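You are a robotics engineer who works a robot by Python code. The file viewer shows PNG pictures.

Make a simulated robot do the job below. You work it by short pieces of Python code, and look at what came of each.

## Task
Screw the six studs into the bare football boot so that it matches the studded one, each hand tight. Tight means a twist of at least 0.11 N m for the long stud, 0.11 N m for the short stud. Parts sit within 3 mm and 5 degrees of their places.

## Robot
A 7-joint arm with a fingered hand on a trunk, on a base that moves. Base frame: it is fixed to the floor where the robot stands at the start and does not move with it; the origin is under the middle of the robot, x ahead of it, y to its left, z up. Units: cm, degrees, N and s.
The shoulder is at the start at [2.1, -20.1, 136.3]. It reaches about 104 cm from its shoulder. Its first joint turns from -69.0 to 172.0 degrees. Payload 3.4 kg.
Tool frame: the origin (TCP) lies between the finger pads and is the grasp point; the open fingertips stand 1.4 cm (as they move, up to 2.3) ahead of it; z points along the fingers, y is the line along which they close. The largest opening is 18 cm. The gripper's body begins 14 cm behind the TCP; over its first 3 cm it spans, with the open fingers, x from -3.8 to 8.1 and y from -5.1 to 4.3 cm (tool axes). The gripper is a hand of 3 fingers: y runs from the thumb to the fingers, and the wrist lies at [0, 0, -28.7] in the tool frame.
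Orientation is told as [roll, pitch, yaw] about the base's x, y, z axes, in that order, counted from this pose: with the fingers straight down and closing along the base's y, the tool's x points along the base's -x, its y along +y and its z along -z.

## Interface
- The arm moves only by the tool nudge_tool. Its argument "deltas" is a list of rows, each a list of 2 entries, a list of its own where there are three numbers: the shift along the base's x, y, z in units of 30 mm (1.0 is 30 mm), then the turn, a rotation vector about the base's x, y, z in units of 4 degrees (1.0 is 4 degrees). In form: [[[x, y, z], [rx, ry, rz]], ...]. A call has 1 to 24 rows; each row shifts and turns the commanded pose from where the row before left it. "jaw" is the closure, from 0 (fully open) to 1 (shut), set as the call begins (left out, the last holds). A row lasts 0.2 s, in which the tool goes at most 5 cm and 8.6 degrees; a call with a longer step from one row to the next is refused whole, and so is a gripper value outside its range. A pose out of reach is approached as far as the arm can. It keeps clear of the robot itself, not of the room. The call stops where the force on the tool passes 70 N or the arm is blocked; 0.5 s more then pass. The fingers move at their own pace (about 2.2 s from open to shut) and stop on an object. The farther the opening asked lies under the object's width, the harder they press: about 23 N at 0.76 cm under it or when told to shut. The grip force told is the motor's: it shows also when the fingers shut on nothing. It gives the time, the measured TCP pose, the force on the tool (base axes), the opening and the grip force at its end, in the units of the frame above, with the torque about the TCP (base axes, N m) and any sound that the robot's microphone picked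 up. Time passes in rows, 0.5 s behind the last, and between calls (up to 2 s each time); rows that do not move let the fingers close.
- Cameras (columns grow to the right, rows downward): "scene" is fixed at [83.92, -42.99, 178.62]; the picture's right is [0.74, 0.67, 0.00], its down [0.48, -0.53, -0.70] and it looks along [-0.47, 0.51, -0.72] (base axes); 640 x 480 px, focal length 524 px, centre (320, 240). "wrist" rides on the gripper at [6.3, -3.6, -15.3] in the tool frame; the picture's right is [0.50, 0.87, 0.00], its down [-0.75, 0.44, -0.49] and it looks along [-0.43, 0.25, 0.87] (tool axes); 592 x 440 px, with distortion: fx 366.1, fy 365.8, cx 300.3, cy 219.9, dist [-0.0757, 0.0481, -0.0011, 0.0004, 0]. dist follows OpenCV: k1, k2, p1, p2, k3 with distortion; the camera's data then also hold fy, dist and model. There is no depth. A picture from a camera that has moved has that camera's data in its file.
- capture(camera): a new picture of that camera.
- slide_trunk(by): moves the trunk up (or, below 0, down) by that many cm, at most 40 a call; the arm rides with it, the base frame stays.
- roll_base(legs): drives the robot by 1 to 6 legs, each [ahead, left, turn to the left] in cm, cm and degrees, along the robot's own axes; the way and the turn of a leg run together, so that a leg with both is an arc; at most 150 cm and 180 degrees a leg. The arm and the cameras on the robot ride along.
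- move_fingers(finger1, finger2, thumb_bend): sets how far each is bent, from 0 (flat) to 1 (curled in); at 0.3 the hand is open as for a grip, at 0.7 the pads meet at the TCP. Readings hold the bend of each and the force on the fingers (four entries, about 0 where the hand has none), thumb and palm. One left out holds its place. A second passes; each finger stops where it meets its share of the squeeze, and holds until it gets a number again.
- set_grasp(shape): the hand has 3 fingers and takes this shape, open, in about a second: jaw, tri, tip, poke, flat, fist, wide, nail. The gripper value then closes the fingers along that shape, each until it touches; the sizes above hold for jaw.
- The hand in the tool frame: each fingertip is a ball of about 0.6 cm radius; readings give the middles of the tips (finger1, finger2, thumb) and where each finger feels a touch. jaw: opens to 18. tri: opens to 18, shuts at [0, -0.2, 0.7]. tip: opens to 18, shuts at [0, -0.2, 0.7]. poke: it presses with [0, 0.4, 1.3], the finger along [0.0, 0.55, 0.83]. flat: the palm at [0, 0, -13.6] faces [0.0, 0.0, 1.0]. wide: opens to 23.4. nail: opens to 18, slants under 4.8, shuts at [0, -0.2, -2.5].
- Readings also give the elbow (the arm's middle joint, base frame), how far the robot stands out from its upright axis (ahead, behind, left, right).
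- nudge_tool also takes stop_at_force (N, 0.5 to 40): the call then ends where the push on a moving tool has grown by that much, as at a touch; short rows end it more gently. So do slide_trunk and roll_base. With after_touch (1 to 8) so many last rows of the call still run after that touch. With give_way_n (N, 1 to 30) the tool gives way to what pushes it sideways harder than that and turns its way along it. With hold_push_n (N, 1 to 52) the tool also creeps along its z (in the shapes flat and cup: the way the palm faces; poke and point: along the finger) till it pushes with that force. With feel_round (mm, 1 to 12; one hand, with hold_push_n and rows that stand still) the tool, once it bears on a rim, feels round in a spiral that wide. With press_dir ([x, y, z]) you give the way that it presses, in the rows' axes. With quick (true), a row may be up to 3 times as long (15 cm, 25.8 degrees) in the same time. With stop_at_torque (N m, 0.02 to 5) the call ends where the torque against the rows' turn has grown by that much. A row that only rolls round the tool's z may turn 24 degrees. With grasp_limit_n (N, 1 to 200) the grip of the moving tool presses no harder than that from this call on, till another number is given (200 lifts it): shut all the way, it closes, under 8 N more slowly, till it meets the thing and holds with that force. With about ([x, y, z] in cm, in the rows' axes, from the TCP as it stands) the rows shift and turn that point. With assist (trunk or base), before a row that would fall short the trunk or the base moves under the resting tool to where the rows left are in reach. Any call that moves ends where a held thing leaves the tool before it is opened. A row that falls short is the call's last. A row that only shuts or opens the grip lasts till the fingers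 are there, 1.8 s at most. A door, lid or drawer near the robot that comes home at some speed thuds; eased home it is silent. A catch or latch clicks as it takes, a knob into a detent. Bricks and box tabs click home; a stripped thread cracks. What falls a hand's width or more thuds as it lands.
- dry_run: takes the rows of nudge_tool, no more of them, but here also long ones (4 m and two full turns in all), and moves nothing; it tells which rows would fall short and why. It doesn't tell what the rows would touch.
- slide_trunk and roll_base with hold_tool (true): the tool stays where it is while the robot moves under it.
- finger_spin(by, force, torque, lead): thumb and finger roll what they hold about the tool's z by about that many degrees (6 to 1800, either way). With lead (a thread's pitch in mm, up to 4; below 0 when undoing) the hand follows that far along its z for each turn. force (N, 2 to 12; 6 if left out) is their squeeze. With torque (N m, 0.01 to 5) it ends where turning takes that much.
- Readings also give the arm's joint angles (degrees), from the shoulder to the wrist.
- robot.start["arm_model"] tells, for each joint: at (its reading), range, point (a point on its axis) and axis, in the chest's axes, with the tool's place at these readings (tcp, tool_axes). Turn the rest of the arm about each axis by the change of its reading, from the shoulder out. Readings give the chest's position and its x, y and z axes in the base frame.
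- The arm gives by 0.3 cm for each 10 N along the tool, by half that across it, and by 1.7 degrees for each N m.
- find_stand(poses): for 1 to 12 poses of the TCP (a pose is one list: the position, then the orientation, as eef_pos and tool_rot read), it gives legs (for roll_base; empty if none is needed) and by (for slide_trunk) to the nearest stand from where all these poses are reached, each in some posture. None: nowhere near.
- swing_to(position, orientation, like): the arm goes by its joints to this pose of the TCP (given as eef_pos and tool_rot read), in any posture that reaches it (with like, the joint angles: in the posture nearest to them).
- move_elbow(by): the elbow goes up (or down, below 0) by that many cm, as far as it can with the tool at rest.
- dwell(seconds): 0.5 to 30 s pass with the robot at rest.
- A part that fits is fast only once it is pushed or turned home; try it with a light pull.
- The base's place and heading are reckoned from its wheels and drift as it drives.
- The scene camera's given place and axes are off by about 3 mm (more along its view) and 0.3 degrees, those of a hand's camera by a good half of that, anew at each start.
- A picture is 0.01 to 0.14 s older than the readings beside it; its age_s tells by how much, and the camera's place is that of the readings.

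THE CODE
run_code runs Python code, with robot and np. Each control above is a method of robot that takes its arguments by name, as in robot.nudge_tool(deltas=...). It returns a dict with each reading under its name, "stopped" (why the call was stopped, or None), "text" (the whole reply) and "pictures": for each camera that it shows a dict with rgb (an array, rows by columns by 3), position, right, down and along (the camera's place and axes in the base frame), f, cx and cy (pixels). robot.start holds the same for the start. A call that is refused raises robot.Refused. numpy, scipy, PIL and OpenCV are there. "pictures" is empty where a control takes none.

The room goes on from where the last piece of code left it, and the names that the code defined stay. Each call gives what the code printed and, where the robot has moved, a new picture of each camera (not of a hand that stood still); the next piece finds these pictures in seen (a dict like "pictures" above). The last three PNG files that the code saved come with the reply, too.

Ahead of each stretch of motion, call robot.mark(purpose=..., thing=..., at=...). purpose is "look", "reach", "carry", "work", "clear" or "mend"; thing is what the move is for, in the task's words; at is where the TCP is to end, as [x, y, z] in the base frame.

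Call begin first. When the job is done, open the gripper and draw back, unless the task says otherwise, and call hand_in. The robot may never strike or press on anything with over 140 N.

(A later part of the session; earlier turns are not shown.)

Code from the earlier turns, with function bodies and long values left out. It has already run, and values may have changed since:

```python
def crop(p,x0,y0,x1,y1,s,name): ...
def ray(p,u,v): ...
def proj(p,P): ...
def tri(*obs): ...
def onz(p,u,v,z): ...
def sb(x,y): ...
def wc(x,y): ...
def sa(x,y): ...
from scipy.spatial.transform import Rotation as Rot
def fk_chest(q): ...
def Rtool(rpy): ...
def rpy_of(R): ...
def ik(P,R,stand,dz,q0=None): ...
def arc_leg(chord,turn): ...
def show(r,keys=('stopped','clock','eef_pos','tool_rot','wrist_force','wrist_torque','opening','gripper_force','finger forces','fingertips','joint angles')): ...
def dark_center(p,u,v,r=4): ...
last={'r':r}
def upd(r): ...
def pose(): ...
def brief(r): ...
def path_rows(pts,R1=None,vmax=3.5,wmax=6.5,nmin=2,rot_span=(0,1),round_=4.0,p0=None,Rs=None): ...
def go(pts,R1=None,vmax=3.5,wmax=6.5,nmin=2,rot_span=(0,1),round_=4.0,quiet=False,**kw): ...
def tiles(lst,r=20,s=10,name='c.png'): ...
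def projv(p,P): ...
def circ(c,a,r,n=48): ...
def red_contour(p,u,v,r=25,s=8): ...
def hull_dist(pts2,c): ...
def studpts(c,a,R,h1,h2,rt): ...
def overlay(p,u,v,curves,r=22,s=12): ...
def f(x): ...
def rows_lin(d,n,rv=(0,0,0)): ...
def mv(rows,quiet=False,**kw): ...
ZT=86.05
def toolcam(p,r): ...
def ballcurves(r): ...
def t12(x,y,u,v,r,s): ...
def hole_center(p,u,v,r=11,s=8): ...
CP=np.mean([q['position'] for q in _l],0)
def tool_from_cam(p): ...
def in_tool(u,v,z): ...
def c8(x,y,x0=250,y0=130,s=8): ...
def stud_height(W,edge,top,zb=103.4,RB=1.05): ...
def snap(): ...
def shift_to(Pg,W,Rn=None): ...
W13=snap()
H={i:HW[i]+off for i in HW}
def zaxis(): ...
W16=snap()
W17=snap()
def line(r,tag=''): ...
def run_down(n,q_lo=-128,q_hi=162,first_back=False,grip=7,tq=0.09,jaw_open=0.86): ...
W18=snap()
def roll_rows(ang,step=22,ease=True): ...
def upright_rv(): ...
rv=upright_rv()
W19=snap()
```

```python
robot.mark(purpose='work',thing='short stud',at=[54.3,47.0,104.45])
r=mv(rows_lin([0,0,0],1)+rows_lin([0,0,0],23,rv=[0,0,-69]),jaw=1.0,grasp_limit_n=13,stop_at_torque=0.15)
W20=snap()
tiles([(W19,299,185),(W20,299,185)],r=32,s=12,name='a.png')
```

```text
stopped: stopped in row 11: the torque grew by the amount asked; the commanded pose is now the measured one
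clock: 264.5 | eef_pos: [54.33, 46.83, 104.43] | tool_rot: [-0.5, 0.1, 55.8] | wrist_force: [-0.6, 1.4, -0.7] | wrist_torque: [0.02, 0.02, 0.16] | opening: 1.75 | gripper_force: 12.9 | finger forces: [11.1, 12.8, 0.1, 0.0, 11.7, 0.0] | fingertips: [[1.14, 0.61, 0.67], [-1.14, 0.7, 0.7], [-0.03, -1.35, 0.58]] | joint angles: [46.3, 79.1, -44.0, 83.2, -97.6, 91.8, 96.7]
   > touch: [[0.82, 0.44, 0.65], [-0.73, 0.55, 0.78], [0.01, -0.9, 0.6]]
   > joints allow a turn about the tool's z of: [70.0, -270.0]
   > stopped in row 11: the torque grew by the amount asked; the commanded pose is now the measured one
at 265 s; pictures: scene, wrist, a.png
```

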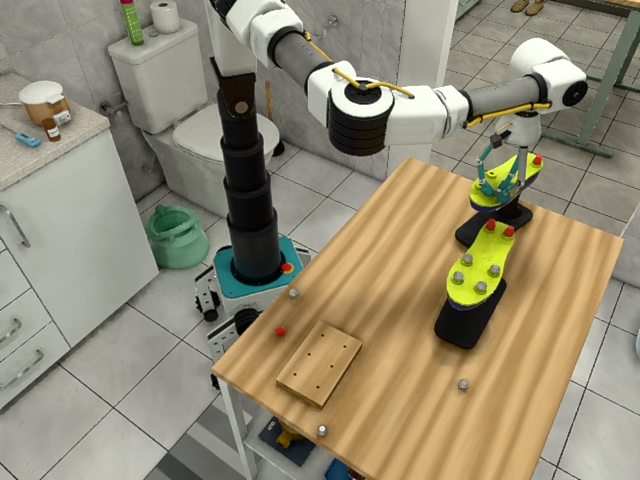

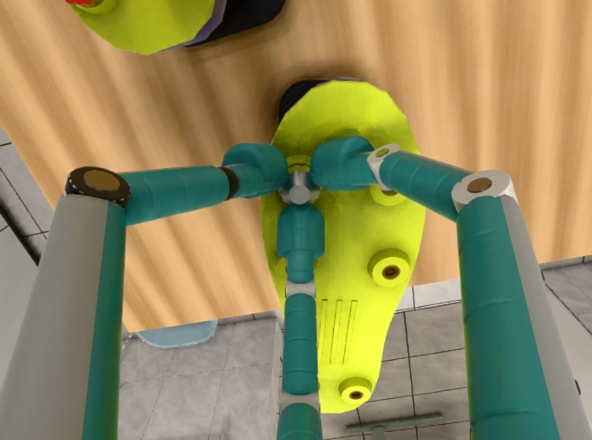

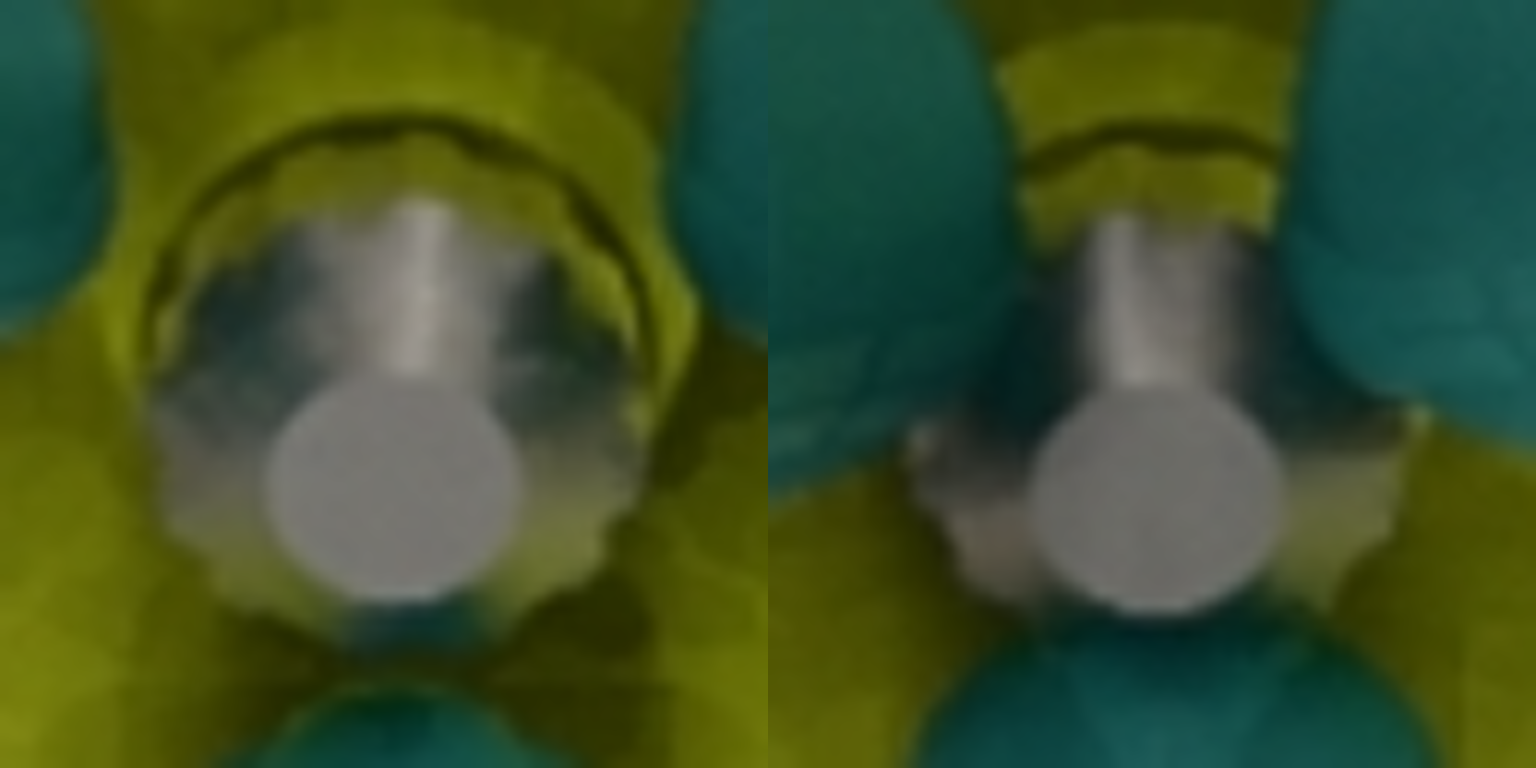

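```python
def tq_mean(n=8):
    T=[];F=[]
    for i in range(n):
        c=robot.capture(camera='wrist')
        if 'wrist_torque' not in c: print(c.keys());return
        T.append(c['wrist_torque']);F.append(c['wrist_force'])
    print('torque z',np.array(T)[:,2],'mean',np.mean(T,0).round(3).tolist(),'F',np.mean(F,0),c['clock'],c['finger forces'])
    return np.mean(T,0)[2]
tq_mean()
```

```text
dict_keys(['stopped', 'text', 'taken', 'pictures'])
at 265 s; pictures: none, as the robot has not moved
```

```python
for i in range(2):
    r=upd(robot.dwell(seconds=0.5));line(r)
```

```text
265.1 [54.32, 46.83, 104.43] [-0.5, 0.1, 55.9] F [-0.4, 2.3, -0.5] T [0.0, 0.03, 0.2] op 1.75 [11.0, 13.1, 0.1, 0.0, 11.6, 0.0] q7 96.6 None []
 265.6 [54.32, 46.83, 104.43] [-0.5, 0.1, 55.9] F [0.0, 1.3, -0.2] T [0.01, 0.03, 0.18] op 1.72 [11.0, 13.1, 0.0, 0.0, 11.4, 0.0] q7 96.6 None []
at 266 s; pictures: scene, wrist
```

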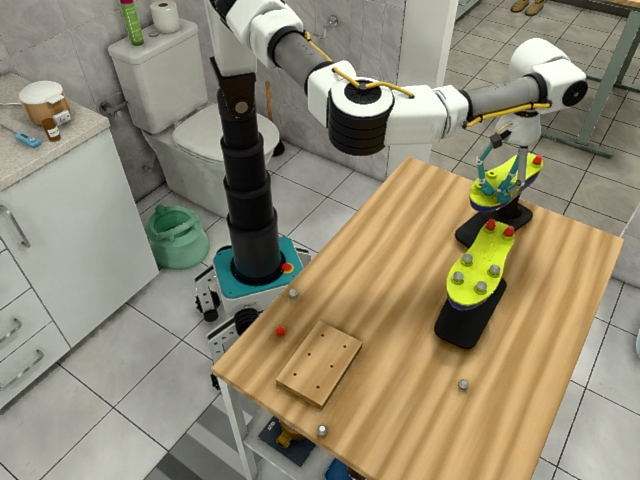

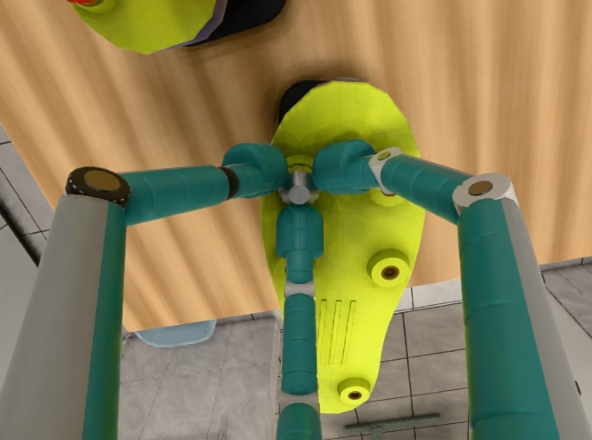

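```python
GC=np.array([0.2,0.09,0.72])
def leave_and_reach(pts,Rn,thing,rot_span=(0.1,0.7),round_=5,vmax=3.5,jaw=0.82,prev='short stud'):
    rows=path_rows(pts,Rn,rot_span=rot_span,round_=round_,vmax=vmax,wmax=8.3)
    t=robot.dry_run(deltas=rows)['text'];print(len(rows),t)
    X=pose()[0]+np.cumsum([np.array(a[0])*3 for a in rows],0)
    return rows,X
Rn=Rtool([0,0,40]);p=pose()[0]
pts=[[p[0],p[1],111],[71,11.8,110],[70.75,11.8,91.3]]
rows,X=leave_and_reach(pts,Rn,'short stud');print(X)
```

```text
20 every row is in reach
fingertips at the last pose, as now bent (base frame): [[69.4, 11.6, 90.6], [71.2, 13.1, 90.6], [71.5, 10.8, 90.7]]
[[ 54.32  46.83 105.12]
 [ 54.32  46.83 107.2 ]
 [ 54.77  45.88 110.35]
 [ 56.21  42.85 110.89]
 [ 57.7   39.73 110.8 ]
 [ 59.19  36.6  110.71]
 [ 60.68  33.47 110.62]
 [ 62.17  30.35 110.53]
 [ 63.66  27.22 110.44]
 [ 65.14  24.1  110.35]
 [ 66.63  20.97 110.26]
 [ 68.12  17.84 110.17]
 [ 69.6   14.74 109.89]
 [ 70.72  12.33 107.84]
 [ 70.93  11.8  104.46]
 [ 70.88  11.8  101.  ]
 [ 70.83  11.8   97.53]
 [ 70.79  11.8   94.07]
 [ 70.76  11.8   91.99]
 [ 70.75  11.8   91.3 ]]
at 266 s; pictures: scene, wrist
```

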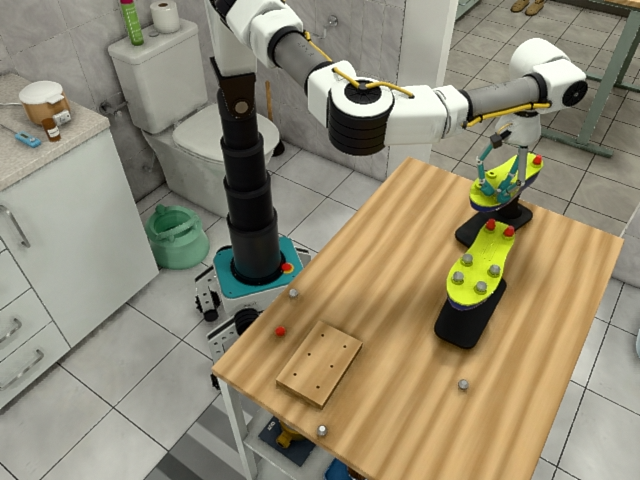

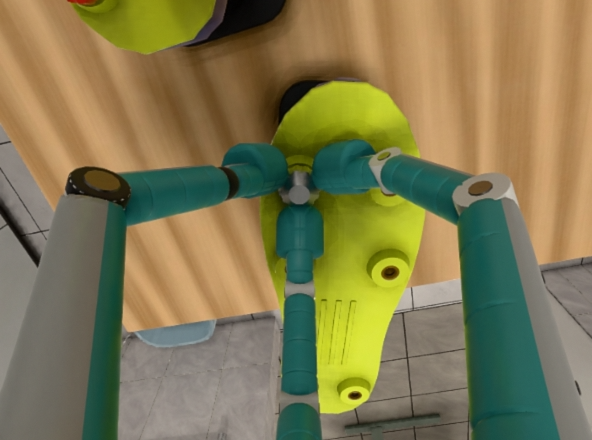

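```python
robot.mark(purpose='reach',thing='short stud',at=pts[-1])
r=mv(rows_lin([0,0,0],1)+rows,jaw=0.82)
W21=snap();print(tool_from_cam(W21)[0],rpy_of(tool_from_cam(W21)[1]))
tiles([(W21,299,165)],r=40,s=12,name='a.png')
```

```text
stopped: None
clock: 271.9 | eef_pos: [70.7, 11.79, 91.3] | tool_rot: [-0.1, 0.1, 40.0] | wrist_force: [-0.4, -0.5, -0.4] | wrist_torque: [-0.01, 0.03, 0.01] | opening: 3.13 | gripper_force: 0.0 | finger forces: [0.0, 0.0, 0.0, 0.1, 0.1, 0.0] | fingertips: [[1.92, 1.06, 0.66], [-1.94, 1.13, 0.67], [-0.02, -2.16, 0.83]] | joint angles: [38.7, 90.5, -88.3, 41.0, -47.9, 60.8, 50.3]
   > joints allow a turn about the tool's z of: [120.0, -220.0]
[70.66 11.85 91.39] [-0.11  0.08 40.1 ]
at 272 s; pictures: scene, wrist, a.png
```

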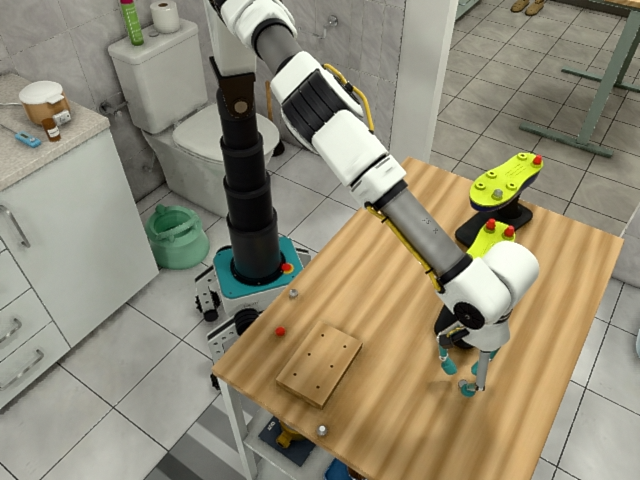

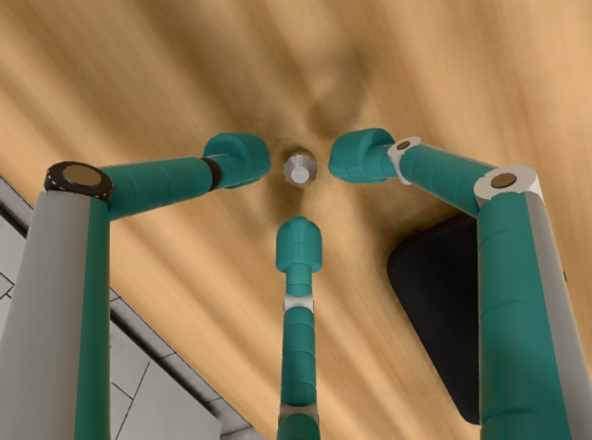

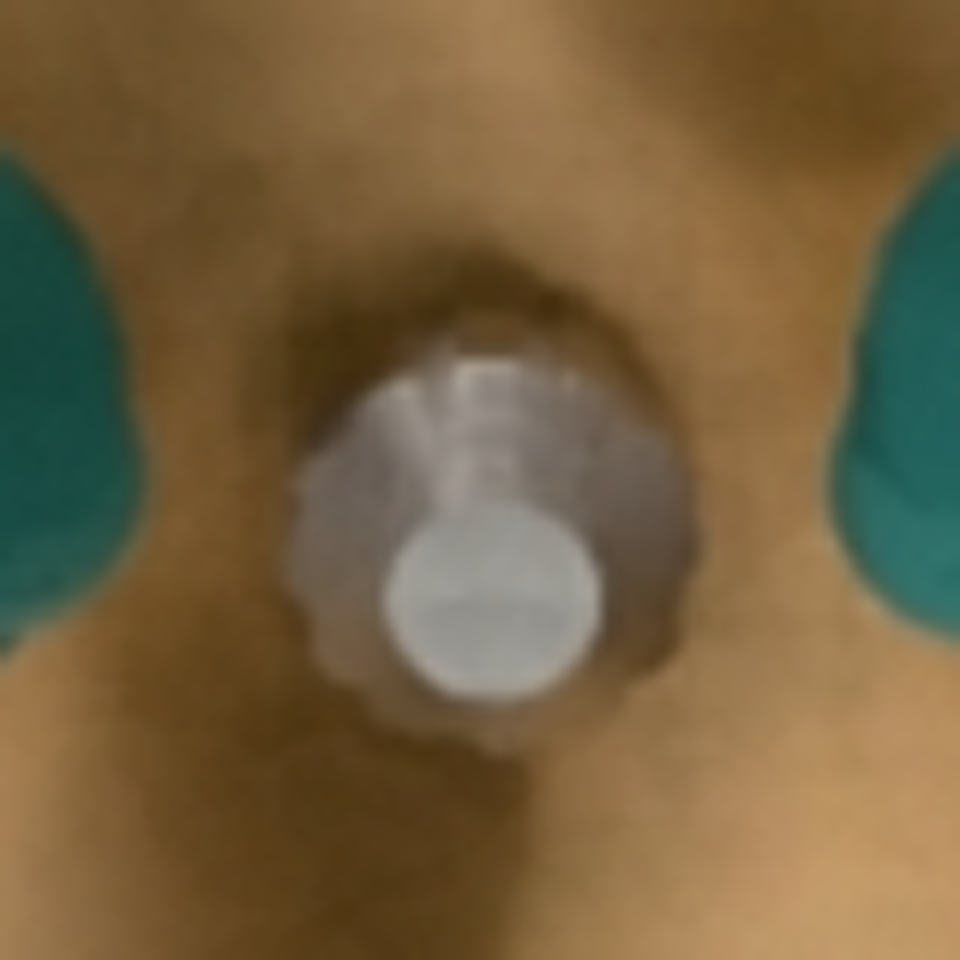

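```python
def grey_xy(W,ring,top,c=(299,165),r=40):
    a=onz(W,*t12(*ring,*c,r,12),ZT+1.52);b=onz(W,*t12(*top,*c,r,12),ZT+2.17);print(a,b)
    return np.r_[(a[:2]+b[:2])/2,ZT+1.18]
Pg=grey_xy(W21,(494,550),(493,600))
d=shift_to(Pg,W21);print(d)
robot.mark(purpose='reach',thing='short stud',at=list(map(float,pose()[0]+d)))
r=go([pose()[0]+d],vmax=1.0,quiet=True,jaw=0.84)
W22=snap();print(tool_from_cam(W22)[0],r['eef_pos'],r['opening'],r['finger forces'],shift_to(Pg,W22))
tiles([(W13,299,185),(W22,299,185)],r=32,s=12,name='a.png')
```

```text
[70.67 12.26 87.57] [70.67 12.25 88.22]
[ 0.22  0.47 -3.44]
[70.96 12.24 87.91] [71.03, 12.36, 87.91] 2.83 [0.1, 0.0, 0.0, 0.0, 0.0, 0.1] [-0.08  0.08  0.04]
at 273 s; pictures: scene, wrist, a.png
```

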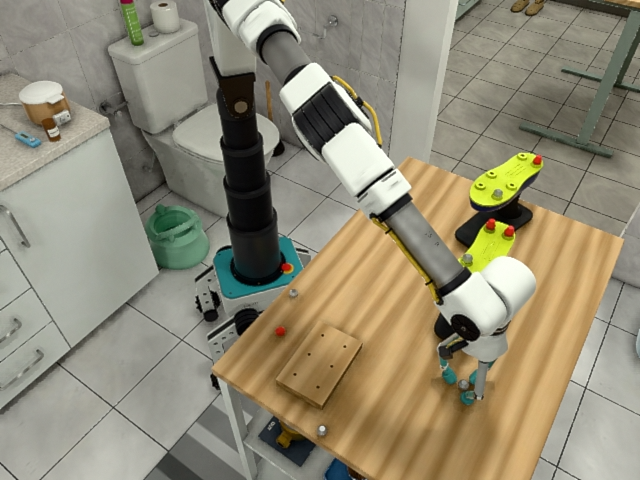

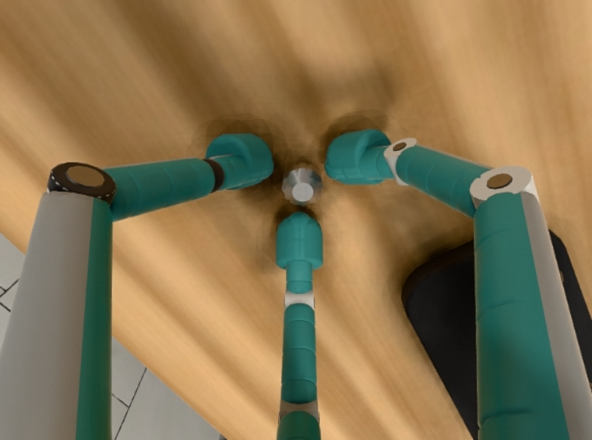

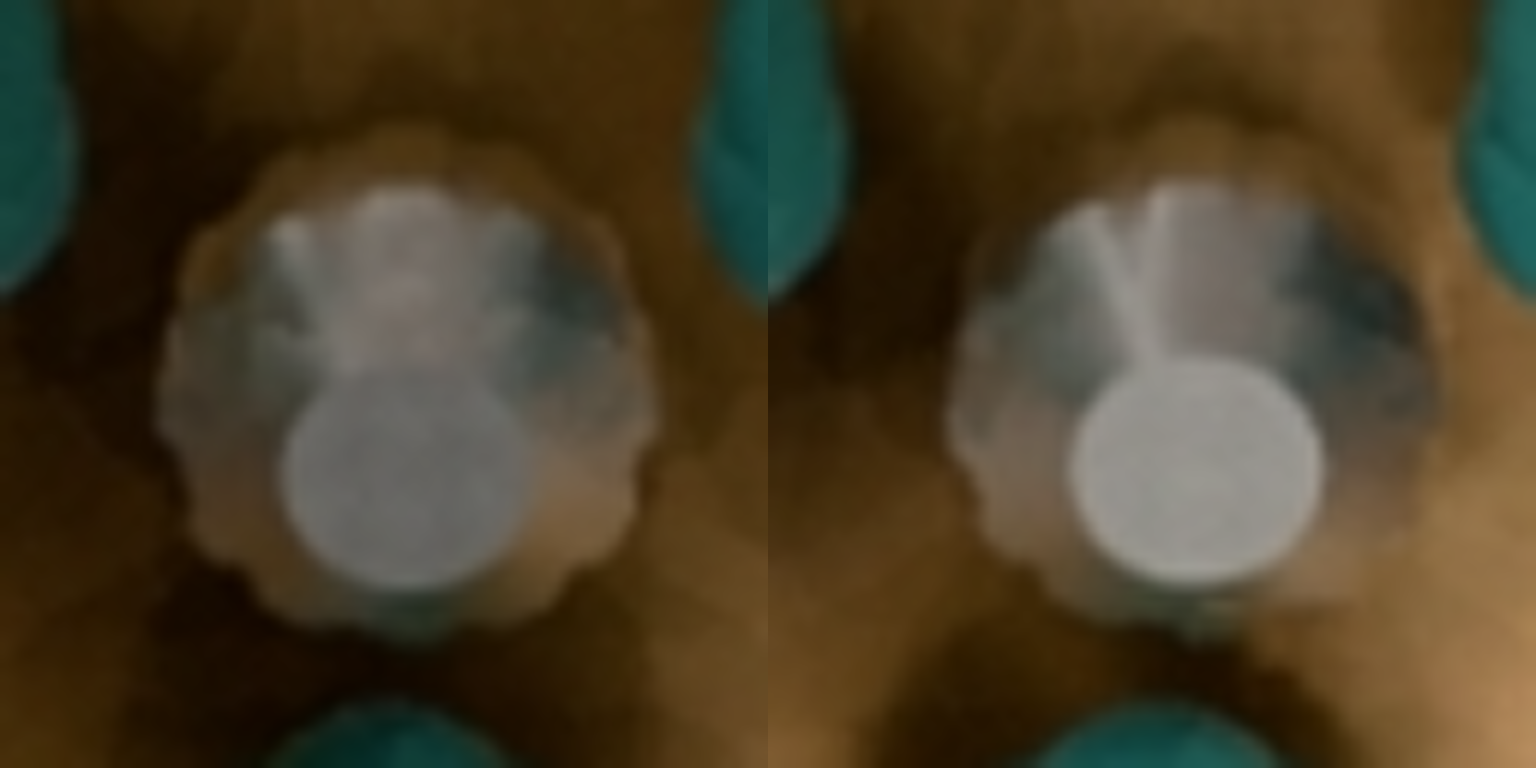

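```python
r=mv(rows_lin([0,0,0],1),jaw=1.0,grasp_limit_n=7,quiet=True);line(r,'grip')
Wg=snap()
# hole places from the close pictures
for nm,W,uv in (('h3',W19,(253,257)),('h3',W17,(383,107)),('h3',W16,(386,220)),('h2',W19,(338,294)),('h2',W16,(449,131)),('h0',W19,(376,220)),('h0',W17,(231,112)),('h0',W16,(344,95))):
    print(nm,onz(W,*hole_center(W,*uv)[0],103.4))
H[3]=np.array([54.95,52.0,103.4])
assert 1.3<r['opening']<1.9 and min(np.array(r['finger forces'])[[0,1,4]])>2
Rn=Rtool([0,0,160]);p=pose()[0]
tgt=H[3]+[0,0,5.8]-Rn@np.array([.2,.1,0])
pts=[[p[0]+.3,p[1]-.2,111],tgt]
rows=path_rows(pts,Rn,rot_span=(0.2,1),round_=6,wmax=8.4)
print(len(rows),robot.dry_run(deltas=rows)['text'])
robot.mark(purpose='carry',thing='short stud',at=list(map(float,tgt)))
r=mv(rows)
W23=snap();print(tool_from_cam(W23)[0],rpy_of(tool_from_cam(W23)[1]))
tiles([(Wg,299,175),(W23,299,175)],r=36,s=12,name='a.png')
```

```text
grip 274.8 [71.02, 12.36, 87.9] [-0.1, 0.0, 39.9] F [0.4, -0.4, -0.4] T [0.01, 0.02, 0.03] op 1.61 [6.6, 6.3, 0.0, 0.0, 6.9, 0.1] q7 47.9 None []
h3 [ 54.95  52.   103.4 ]
h3 [ 54.7   52.19 103.4 ]
h3 [ 54.76  51.98 103.4 ]
h2 [ 49.56  52.59 103.4 ]
h2 [ 49.39  52.62 103.4 ]
h0 [ 49.81  47.31 103.4 ]
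h0 [ 49.55  47.64 103.4 ]
h0 [ 49.59  47.33 103.4 ]
21 every row is in reach
fingertips at the last pose, as now bent (base frame): [[55.7, 51.0, 108.5], [53.3, 51.7, 108.5], [55.1, 53.2, 108.5]]
stopped: None
clock: 280.3 | eef_pos: [54.69, 52.09, 109.22] | tool_rot: [0.6, 0.3, 159.8] | wrist_force: [0.2, -0.3, 0.6] | wrist_torque: [0.02, 0.01, 0.0] | opening: 1.59 | gripper_force: 7.2 | finger forces: [6.5, 6.2, 0.0, 0.1, 5.7, 0.0] | fingertips: [[1.18, 0.67, 0.68], [-1.23, 0.71, 0.74], [-0.04, -1.16, 0.69]] | joint angles: [59.1, 70.7, -46.3, 76.7, -102.6, 101.6, -7.2]
   > touch: [[0.94, 0.5, 0.73], [-0.88, 0.47, 0.77], [0.02, -0.81, 0.67]]
   > joints allow a turn about the tool's z of: [180.0, -160.0]
[ 54.61  52.36 109.22] [  0.5    0.14 159.87]
at 280 s; pictures: scene, wrist, a.png
```

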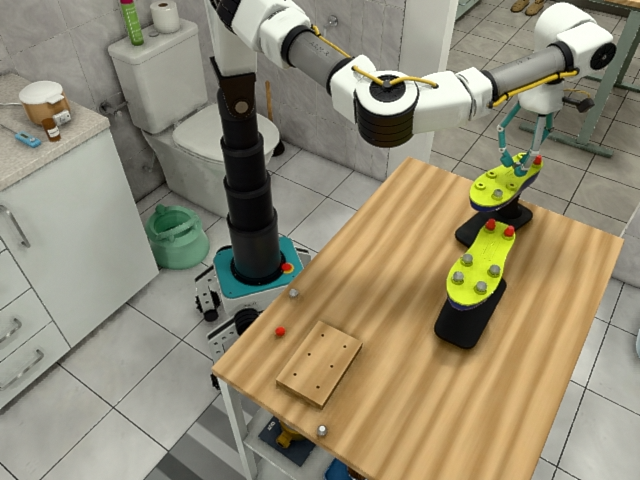

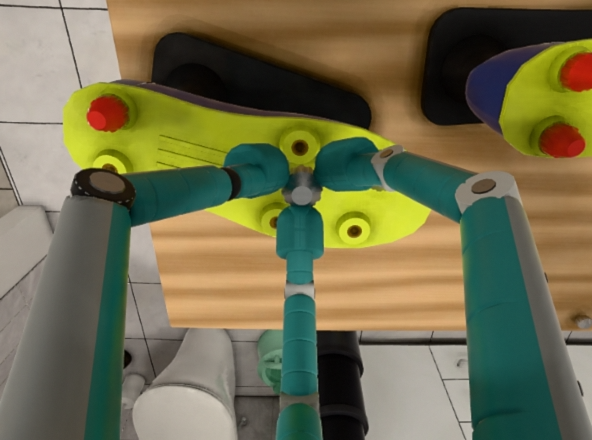

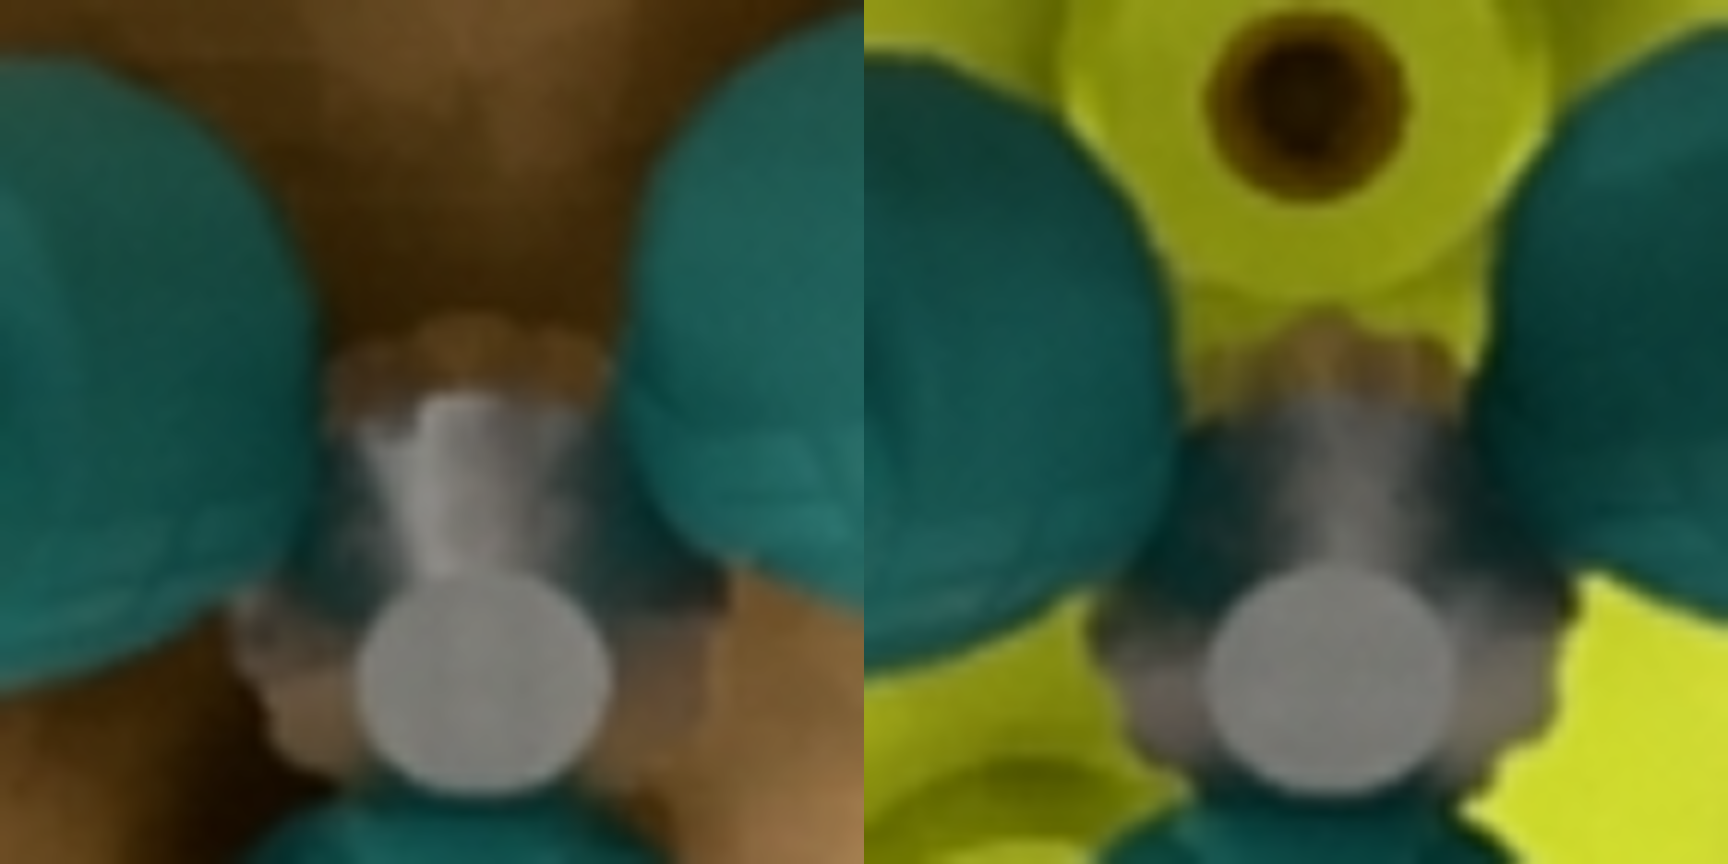

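```python
EU=np.array([CP[0],CP[1],0.]);EU/=np.linalg.norm(EU)     # towards the camera
EV=np.array([-EU[1],EU[0],0.])                            # picture's right
def reff(top,edge,dep,hh):
    return (in_tool(*edge,CP[2]+dep+hh)-in_tool(*top,CP[2]+dep))@EU
RG=np.mean([reff(t12(406,515,299,185,32,12),t12(410,168,299,185,32,12),15.01,1.45),
            reff(t12(407,476,299,185,32,12),t12(410,120,299,185,32,12),15.09,1.45),
            reff(t12(428,470,299,185,32,12),t12(430,115,299,185,32,12),15.01,1.45)])
RR=reff((295.3,200.7),(296,165.7),14.61,1.85);print(RG,RR)
def stud_in_tool(top,edge_v,ring_u,dep,kind):
    hh,Re=(1.45,RG) if kind=='g' else (1.85,RR)
    T=in_tool(*top,CP[2]+dep)
    B=in_tool(ring_u,edge_v,CP[2]+dep+hh);B=B-EU*Re
    ringv=in_tool(ring_u,top[1]-(5.5 if kind=='g' else 10),CP[2]+dep+hh-.8)@EV
    lat=(ringv-T@EV)/(hh-.8)
    ax=np.array([0,0,1.])+EU*((B-T)@EU)/hh+EV*lat*0.6;ax/=np.linalg.norm(ax)
    B=B+EV*(ringv-B@EV)+EV*(ax@EV)*.8
    return B+ax*.72,ax
f=lambda x,y:t12(x,y,299,175,36,12)
tipT,axT=stud_in_tool(f(468,680),f(0,312)[1],f(468,0)[0],15.02,'g');print(tipT,axT,np.degrees(np.arccos(axT[2])))
hc,_=hole_center(W23,299.5,147.5);print(hc)
def plan_insert(W,tipT,axT,hc,zb=103.4):
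    t,R=tool_from_cam(W);Hc=onz(W,*hc,zb);a=R@axT
    rv=np.cross(a,[0,0,-1]);rv=rv/np.linalg.norm(rv)*np.arcsin(np.linalg.norm(rv))
    Rn=Rot.from_rotvec(rv).as_matrix()@R
    d=Hc-Rn@tipT-t
    print('hole',Hc,'tip',t+R@tipT,'shift',d,'turn',np.degrees(rv));return d,np.degrees(rv),Hc
d,rv,Hc=plan_insert(W23,tipT,axT,hc)
```

```text
0.8622211806807566 0.9438564077625362
[0.23 0.14 1.87] [ 0.04 -0.02  1.  ] 2.4508590498685345
[299.42 147.26]
hole [ 54.9   52.24 103.4 ] tip [ 54.78  52.13 107.35] shift [ 0.2   0.1  -3.94] turn [0.27 2.4  0.  ]
at 280 s; pictures: none, as the robot has not moved
```

```python
t,R=tool_from_cam(W23);d=Hc-(t+R@tipT)
rv=upright_rv();d-=np.cross(np.radians(rv),R@tipT);print(d,rv)
robot.mark(purpose='carry',thing='short stud',at=list(map(float,pose()[0]+d-[0,0,.35])))
def insert(d,rv):
    p,Rs=pose()
    rows=path_rows([p+d+[0,0,0.35]],Rot.from_rotvec(np.radians(rv)).as_matrix()@Rs,vmax=0.9)+rows_lin([0,0,-1.1],9)
    r=mv(rows,stop_at_force=2.5,quiet=True);line(r,'in');return r
r=insert(d,rv)
W24=snap();t,R=tool_from_cam(W24);print(t,rpy_of(R),'tip',t+R@tipT)
tiles([(W23,299,175),(W24,299,175)],r=36,s=12,name='a.png')
```

```text
[ 0.12  0.09 -3.95] [0.59 0.02 0.  ]
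in 284.3 [54.89, 52.21, 104.66] [-0.3, -0.3, 159.9] F [2.3, 0.7, -2.3] T [0.03, -0.03, 0.04] op 1.6 [6.7, 6.2, 0.0, 0.0, 6.6, 0.0] q7 -7.6 stopped in row 16: the force on the tool changed by as much as was asked; the commanded pose now lies on the row's line, as far along as the tool got []
[ 54.77  52.27 104.67] [ -0.17  -0.22 159.77] tip [ 54.94  52.06 102.79]
at 284 s; pictures: scene, wrist, a.png
```

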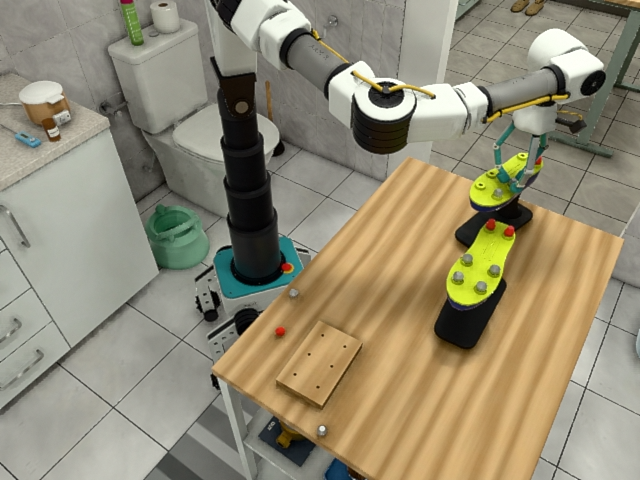

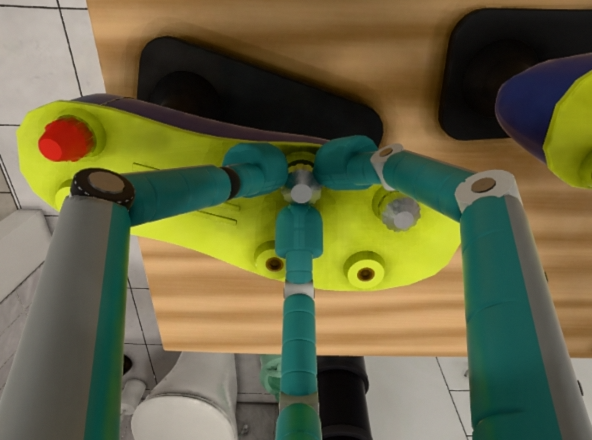

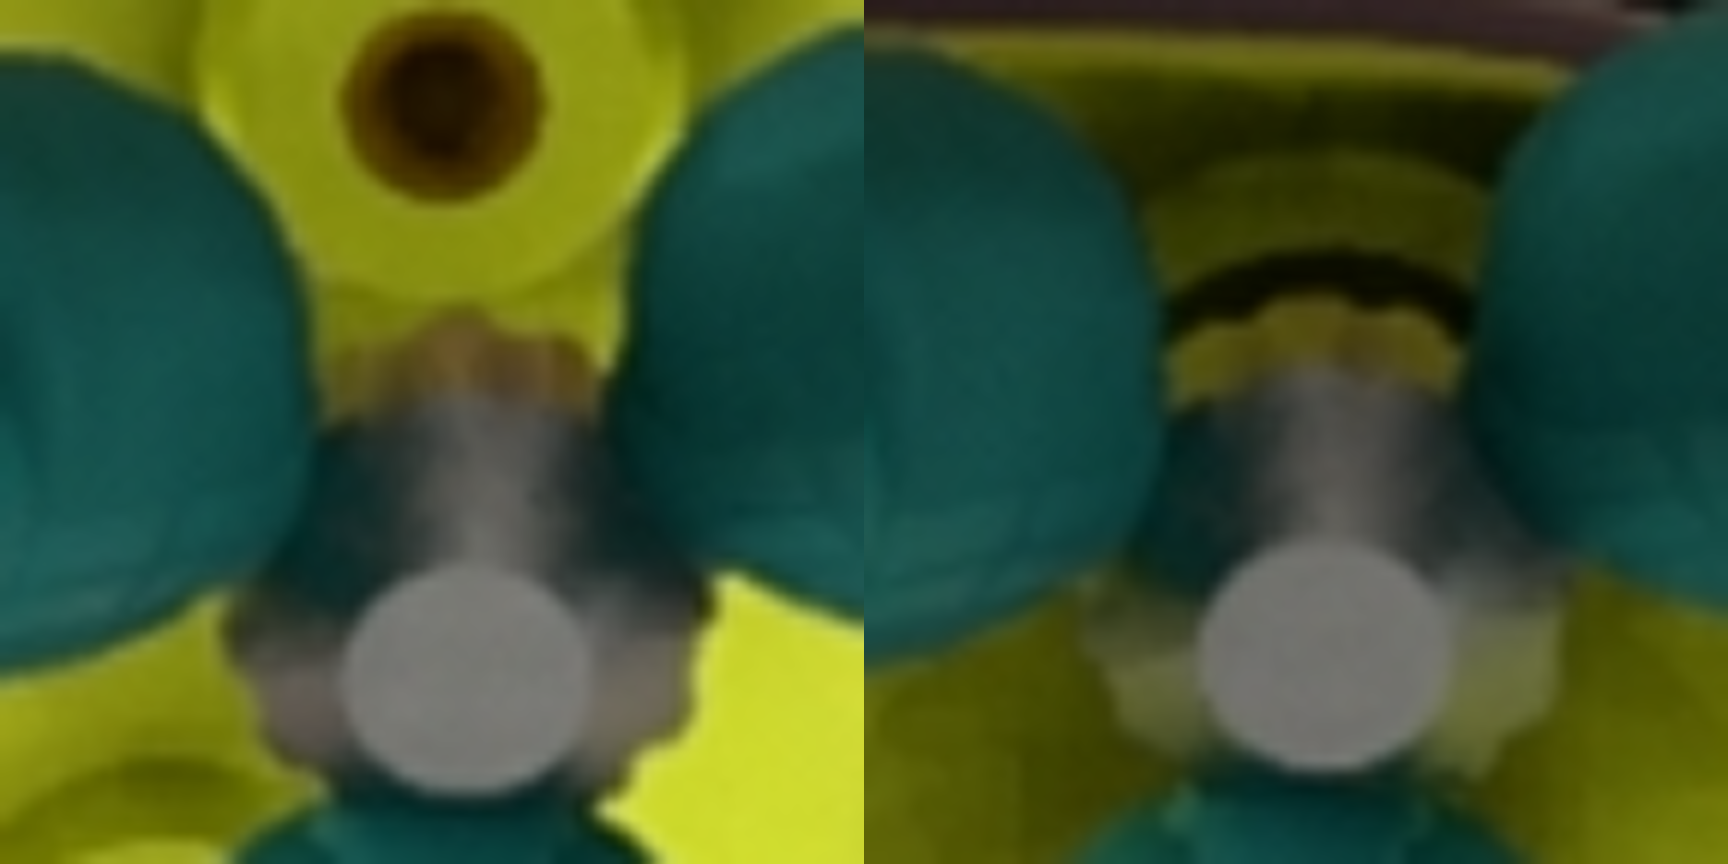

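```python
def first_stroke(ang,dz=-0.12,tq=0.1,ab=(0,0.06,0)):
    F=np.array(last['r']['wrist_force']);sh=np.r_[np.clip(F[:2]*0.025,-.08,.08),dz]
    rows=roll_rows(ang,step=8.4)
    for i in range(min(3,len(rows))): rows[i][0]=list(map(float,sh/3/min(3,len(rows))))
    r=mv(rows,stop_at_torque=tq,about=list(map(float,pose()[1]@np.array(ab))),quiet=True);line(r,'first');return r
def back(q_lo,dz=0,dxy=(0,0),rv=(0,0,0),jaw_open=0.86):
    rows=rows_lin([0,0,0],1)
    if abs(dz)>1e-3 or np.any(dxy) or np.any(rv): rows+=rows_lin([dxy[0],dxy[1],dz],1,rv=rv)
    r=mv(rows+roll_rows(q_lo-last['r']['joint angles'][6]),jaw=jaw_open,quiet=True)
    if r['stopped']: line(r,'back')
    return r
def stroke(q_hi,grip=11,tq=0.09,step=22):
    q=last['r']['joint angles'][6]
    r=mv(rows_lin([0,0,0],1)+roll_rows(q_hi-q,step=step),jaw=1.0,grasp_limit_n=grip,stop_at_torque=tq,quiet=True)
    line(r,f"stroke {r['joint angles'][6]-q:.0f}");return r
robot.mark(purpose='work',thing='short stud',at=[54.9,52.2,104.45])
r=first_stroke(168)
W25=snap()
if not r['stopped'] and np.linalg.norm(r['wrist_force'][:2])<5:
    r=back(-128);line(r,'back')
W26=snap();print(tool_from_cam(W25)[0],tool_from_cam(W26)[0])
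tiles([(W25,299,185),(W26,299,185)],r=32,s=12,name='a.png')
```

```text
first 289.3 [54.95, 52.01, 104.65] [-0.5, -0.4, -8.2] F [-1.2, -2.0, -1.0] T [0.0, 0.0, 0.0] op 1.62 [6.1, 6.0, 0.0, 0.0, 6.7, 0.0] q7 160.1 None []
back 293.7 [54.84, 52.03, 104.68] [0.2, -0.4, -80.0] F [0.2, -0.4, -0.3] T [-0.01, -0.02, -0.03] op 2.37 [0.1, 0.1, 0.0, 0.1, 0.1, 0.0] q7 -127.6 None []
[ 55.    51.86 104.7 ] [ 54.66  51.92 104.71]
at 294 s; pictures: scene, wrist, a.png
```

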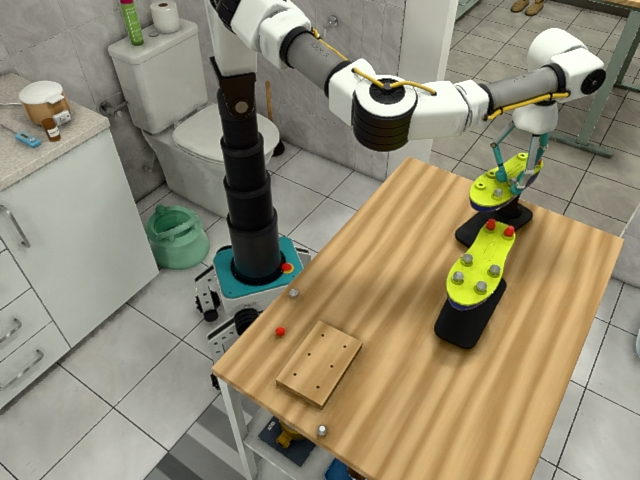

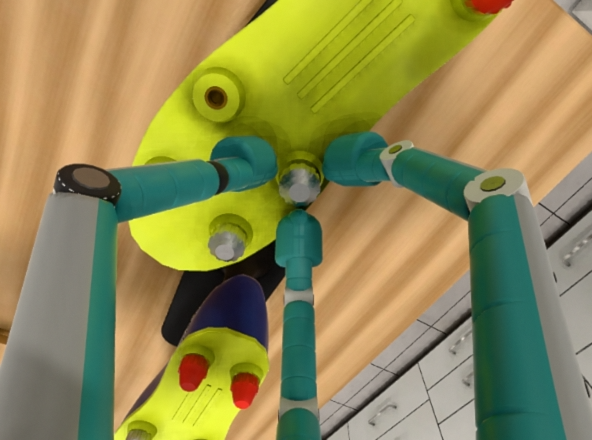

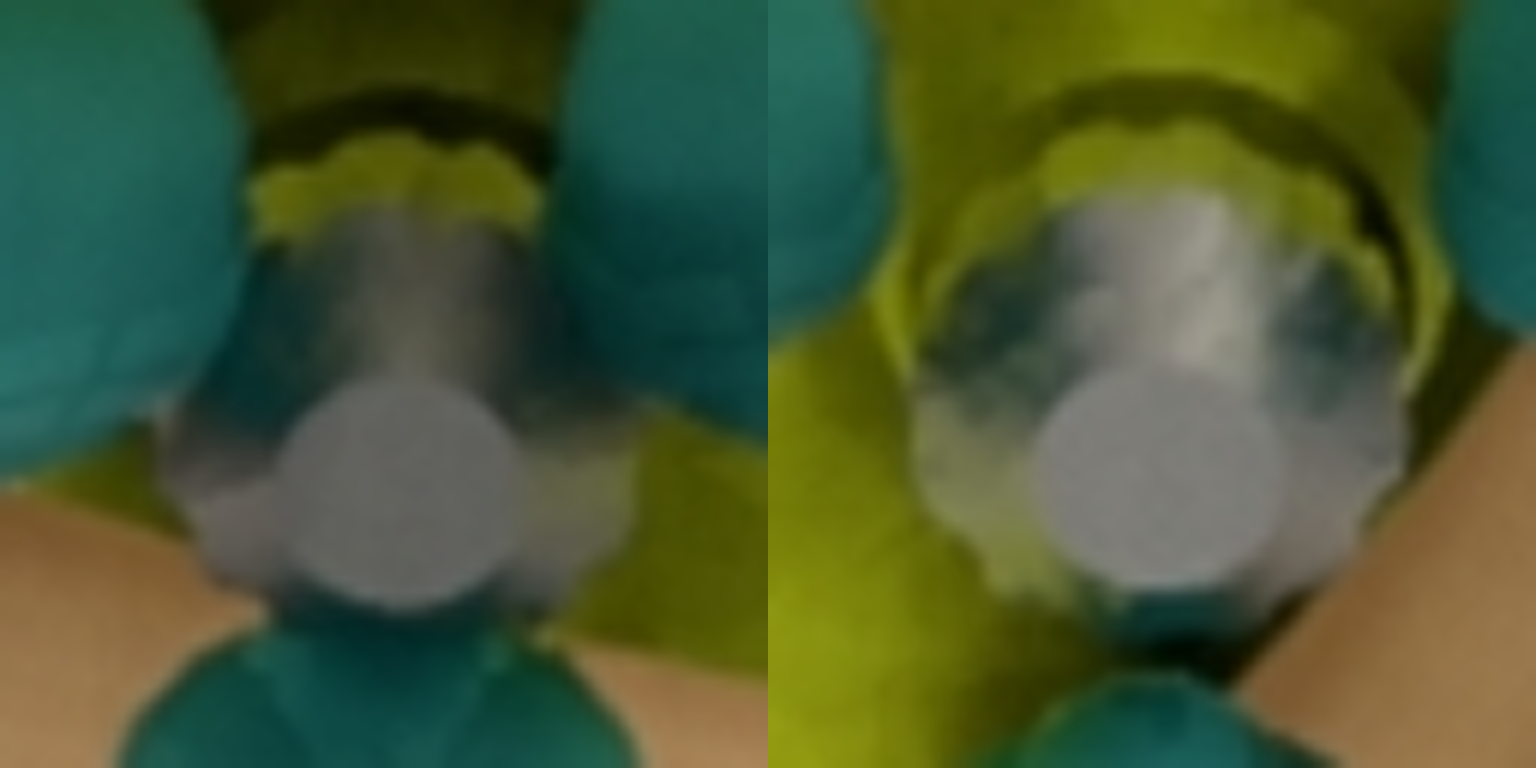

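```python
def run_down(dzs,q_lo=-128,q_hi=160,grip=11,tq=0.09,step=22,jaw_open=0.86):
    for i,dz in enumerate(dzs):
        if dz is not None:
            r=back(q_lo,dz=dz,jaw_open=jaw_open)
            if r['stopped']: return r
        r=stroke(q_hi,grip,tq,step)
        if r['stopped'] or np.linalg.norm(r['wrist_force'][:2])>6 or abs(r['wrist_force'][2])>5: break
    return r
r=run_down([None,-0.12,-0.1,-0.06,0,0])
W27=snap();print(tool_from_cam(W27)[0])
tiles([(W26,299,185),(W27,299,185)],r=32,s=12,name='a.png')
```

```text
stroke 287 298.7 [54.9, 52.09, 104.71] [-0.6, -0.3, -7.3] F [1.2, 1.9, -1.0] T [0.05, -0.01, 0.01] op 1.61 [10.4, 10.3, 0.1, 0.0, 9.6, 0.1] q7 159.4 None []
stroke 287 308.1 [55.0, 51.95, 104.81] [-0.3, -0.5, -7.6] F [1.9, 1.5, 0.5] T [0.0, -0.01, 0.01] op 1.74 [7.3, 8.1, 0.0, 0.0, 6.0, 0.1] q7 159.8 None []
stroke 288 317.3 [54.98, 52.12, 104.55] [-0.2, -0.4, -7.7] F [0.8, 1.4, 0.1] T [0.04, 0.0, -0.01] op 1.71 [7.5, 7.6, 0.1, 0.1, 5.9, 0.1] q7 159.7 None []
stroke 287 326.5 [54.87, 52.09, 104.29] [-0.3, -0.6, -7.3] F [0.0, -0.9, -0.2] T [-0.03, 0.01, 0.02] op 1.75 [6.4, 6.5, 0.0, 0.1, 6.8, 0.1] q7 159.5 None []
stroke 197 334.2 [54.83, 51.44, 104.41] [-0.1, 0.1, 82.3] F [-0.2, -4.6, -0.2] T [0.04, 0.02, 0.05] op 1.26 [10.3, 17.5, 0.0, 0.0, 10.1, 0.1] q7 69.7 stopped in row 12: the torque grew by the amount asked; the commanded pose is now the measured one []
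[ 54.94  51.57 104.32]
at 334 s; pictures: scene, wrist, a.png
```

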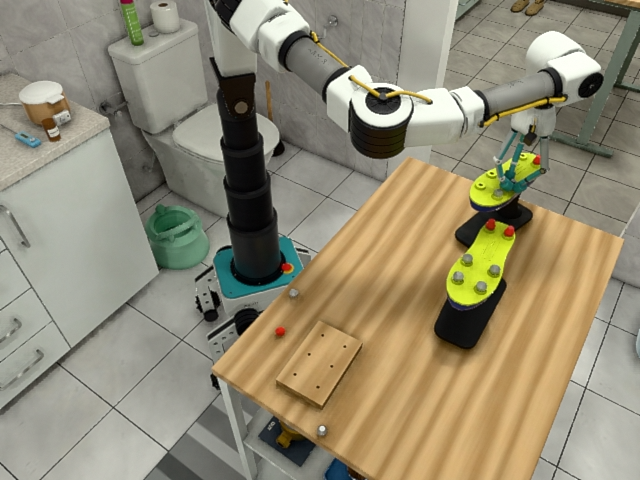

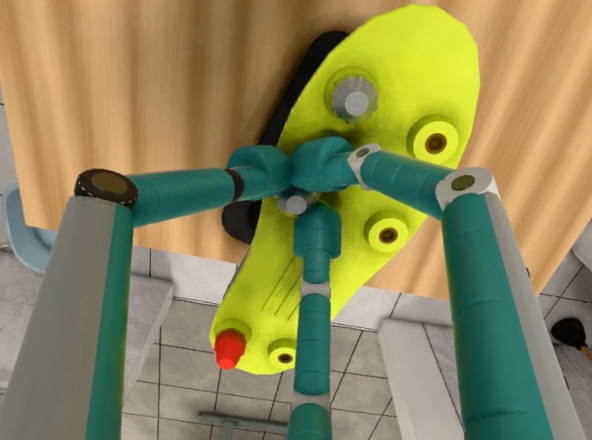

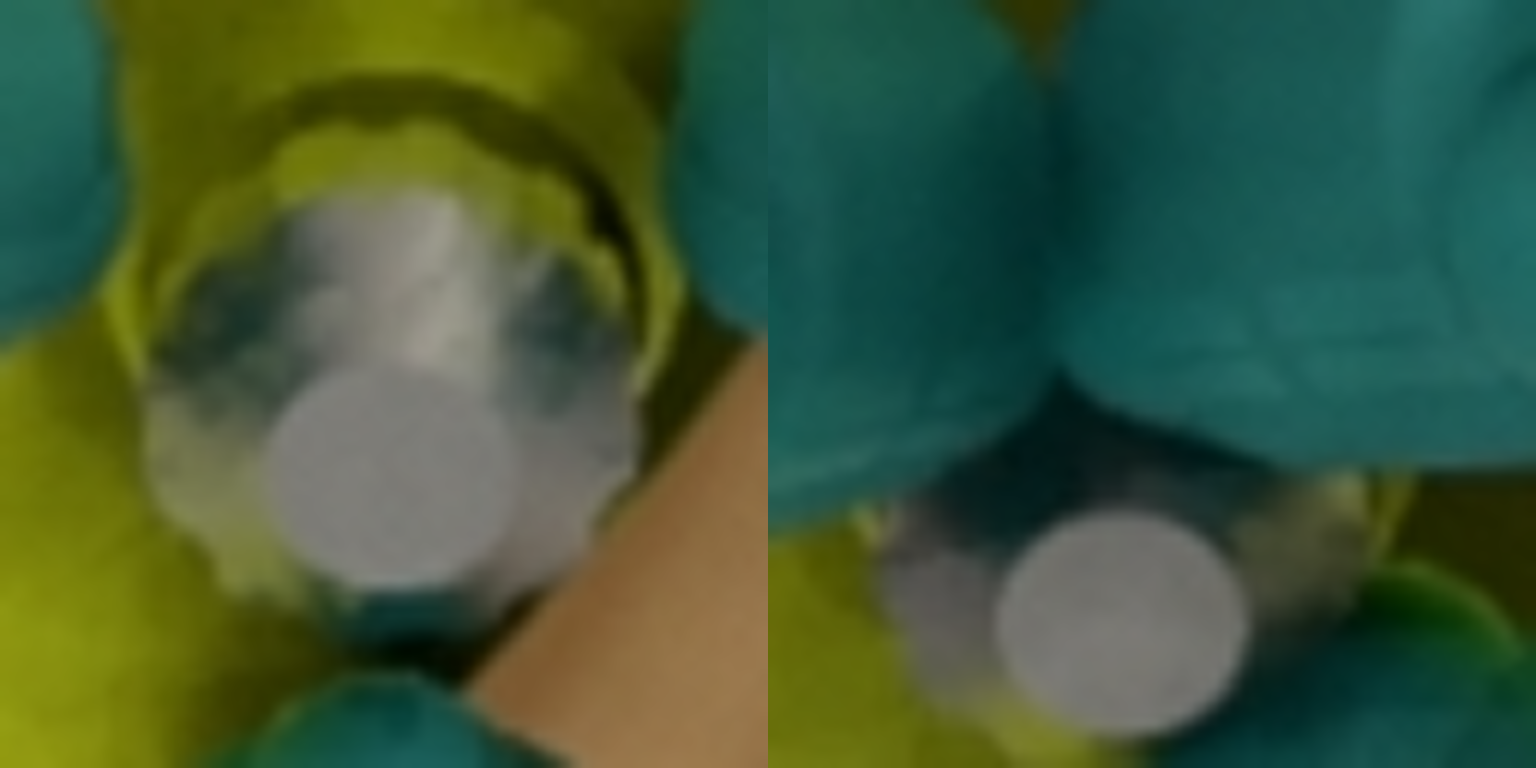

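```python
AX=in_tool(299.4,192.8,CP[2]+15.01);print(AX)   # wrist axis at the level of a gripped short stud's top
def recentre(W,top_uv,hh,z_tcp=104.45,zb=103.35):
    t,R=tool_from_cam(W);T=onz(W,*top_uv,zb+hh)
    d=T-(t+R@np.array([AX[0],AX[1],0]));d[2]=z_tcp-t[2];return d
d=recentre(W27,t12(354,625,299,185,32,12),1.45);print(d)
robot.mark(purpose='mend',thing='short stud',at=list(map(float,pose()[0]+d)))
r=mv(rows_lin([0,0,0],1)+rows_lin(d,2),jaw=0.85,quiet=True);line(r)
W28=snap();print(tool_from_cam(W28)[0])
tiles([(W19,299,185),(W28,299,185)],r=32,s=12,name='a.png')
```

```text
[ 0.21  0.03 -0.31]
[-0.06  0.54  0.13]
 337.1 [54.9, 52.08, 104.38] [-0.1, 0.1, 82.4] F [0.3, -0.8, 0.5] T [0.01, 0.02, 0.02] op 2.68 [0.0, 0.0, 0.0, 0.0, 0.1, 0.0] q7 69.6 None []
[ 54.97  52.23 104.61]
at 337 s; pictures: scene, wrist, a.png
```

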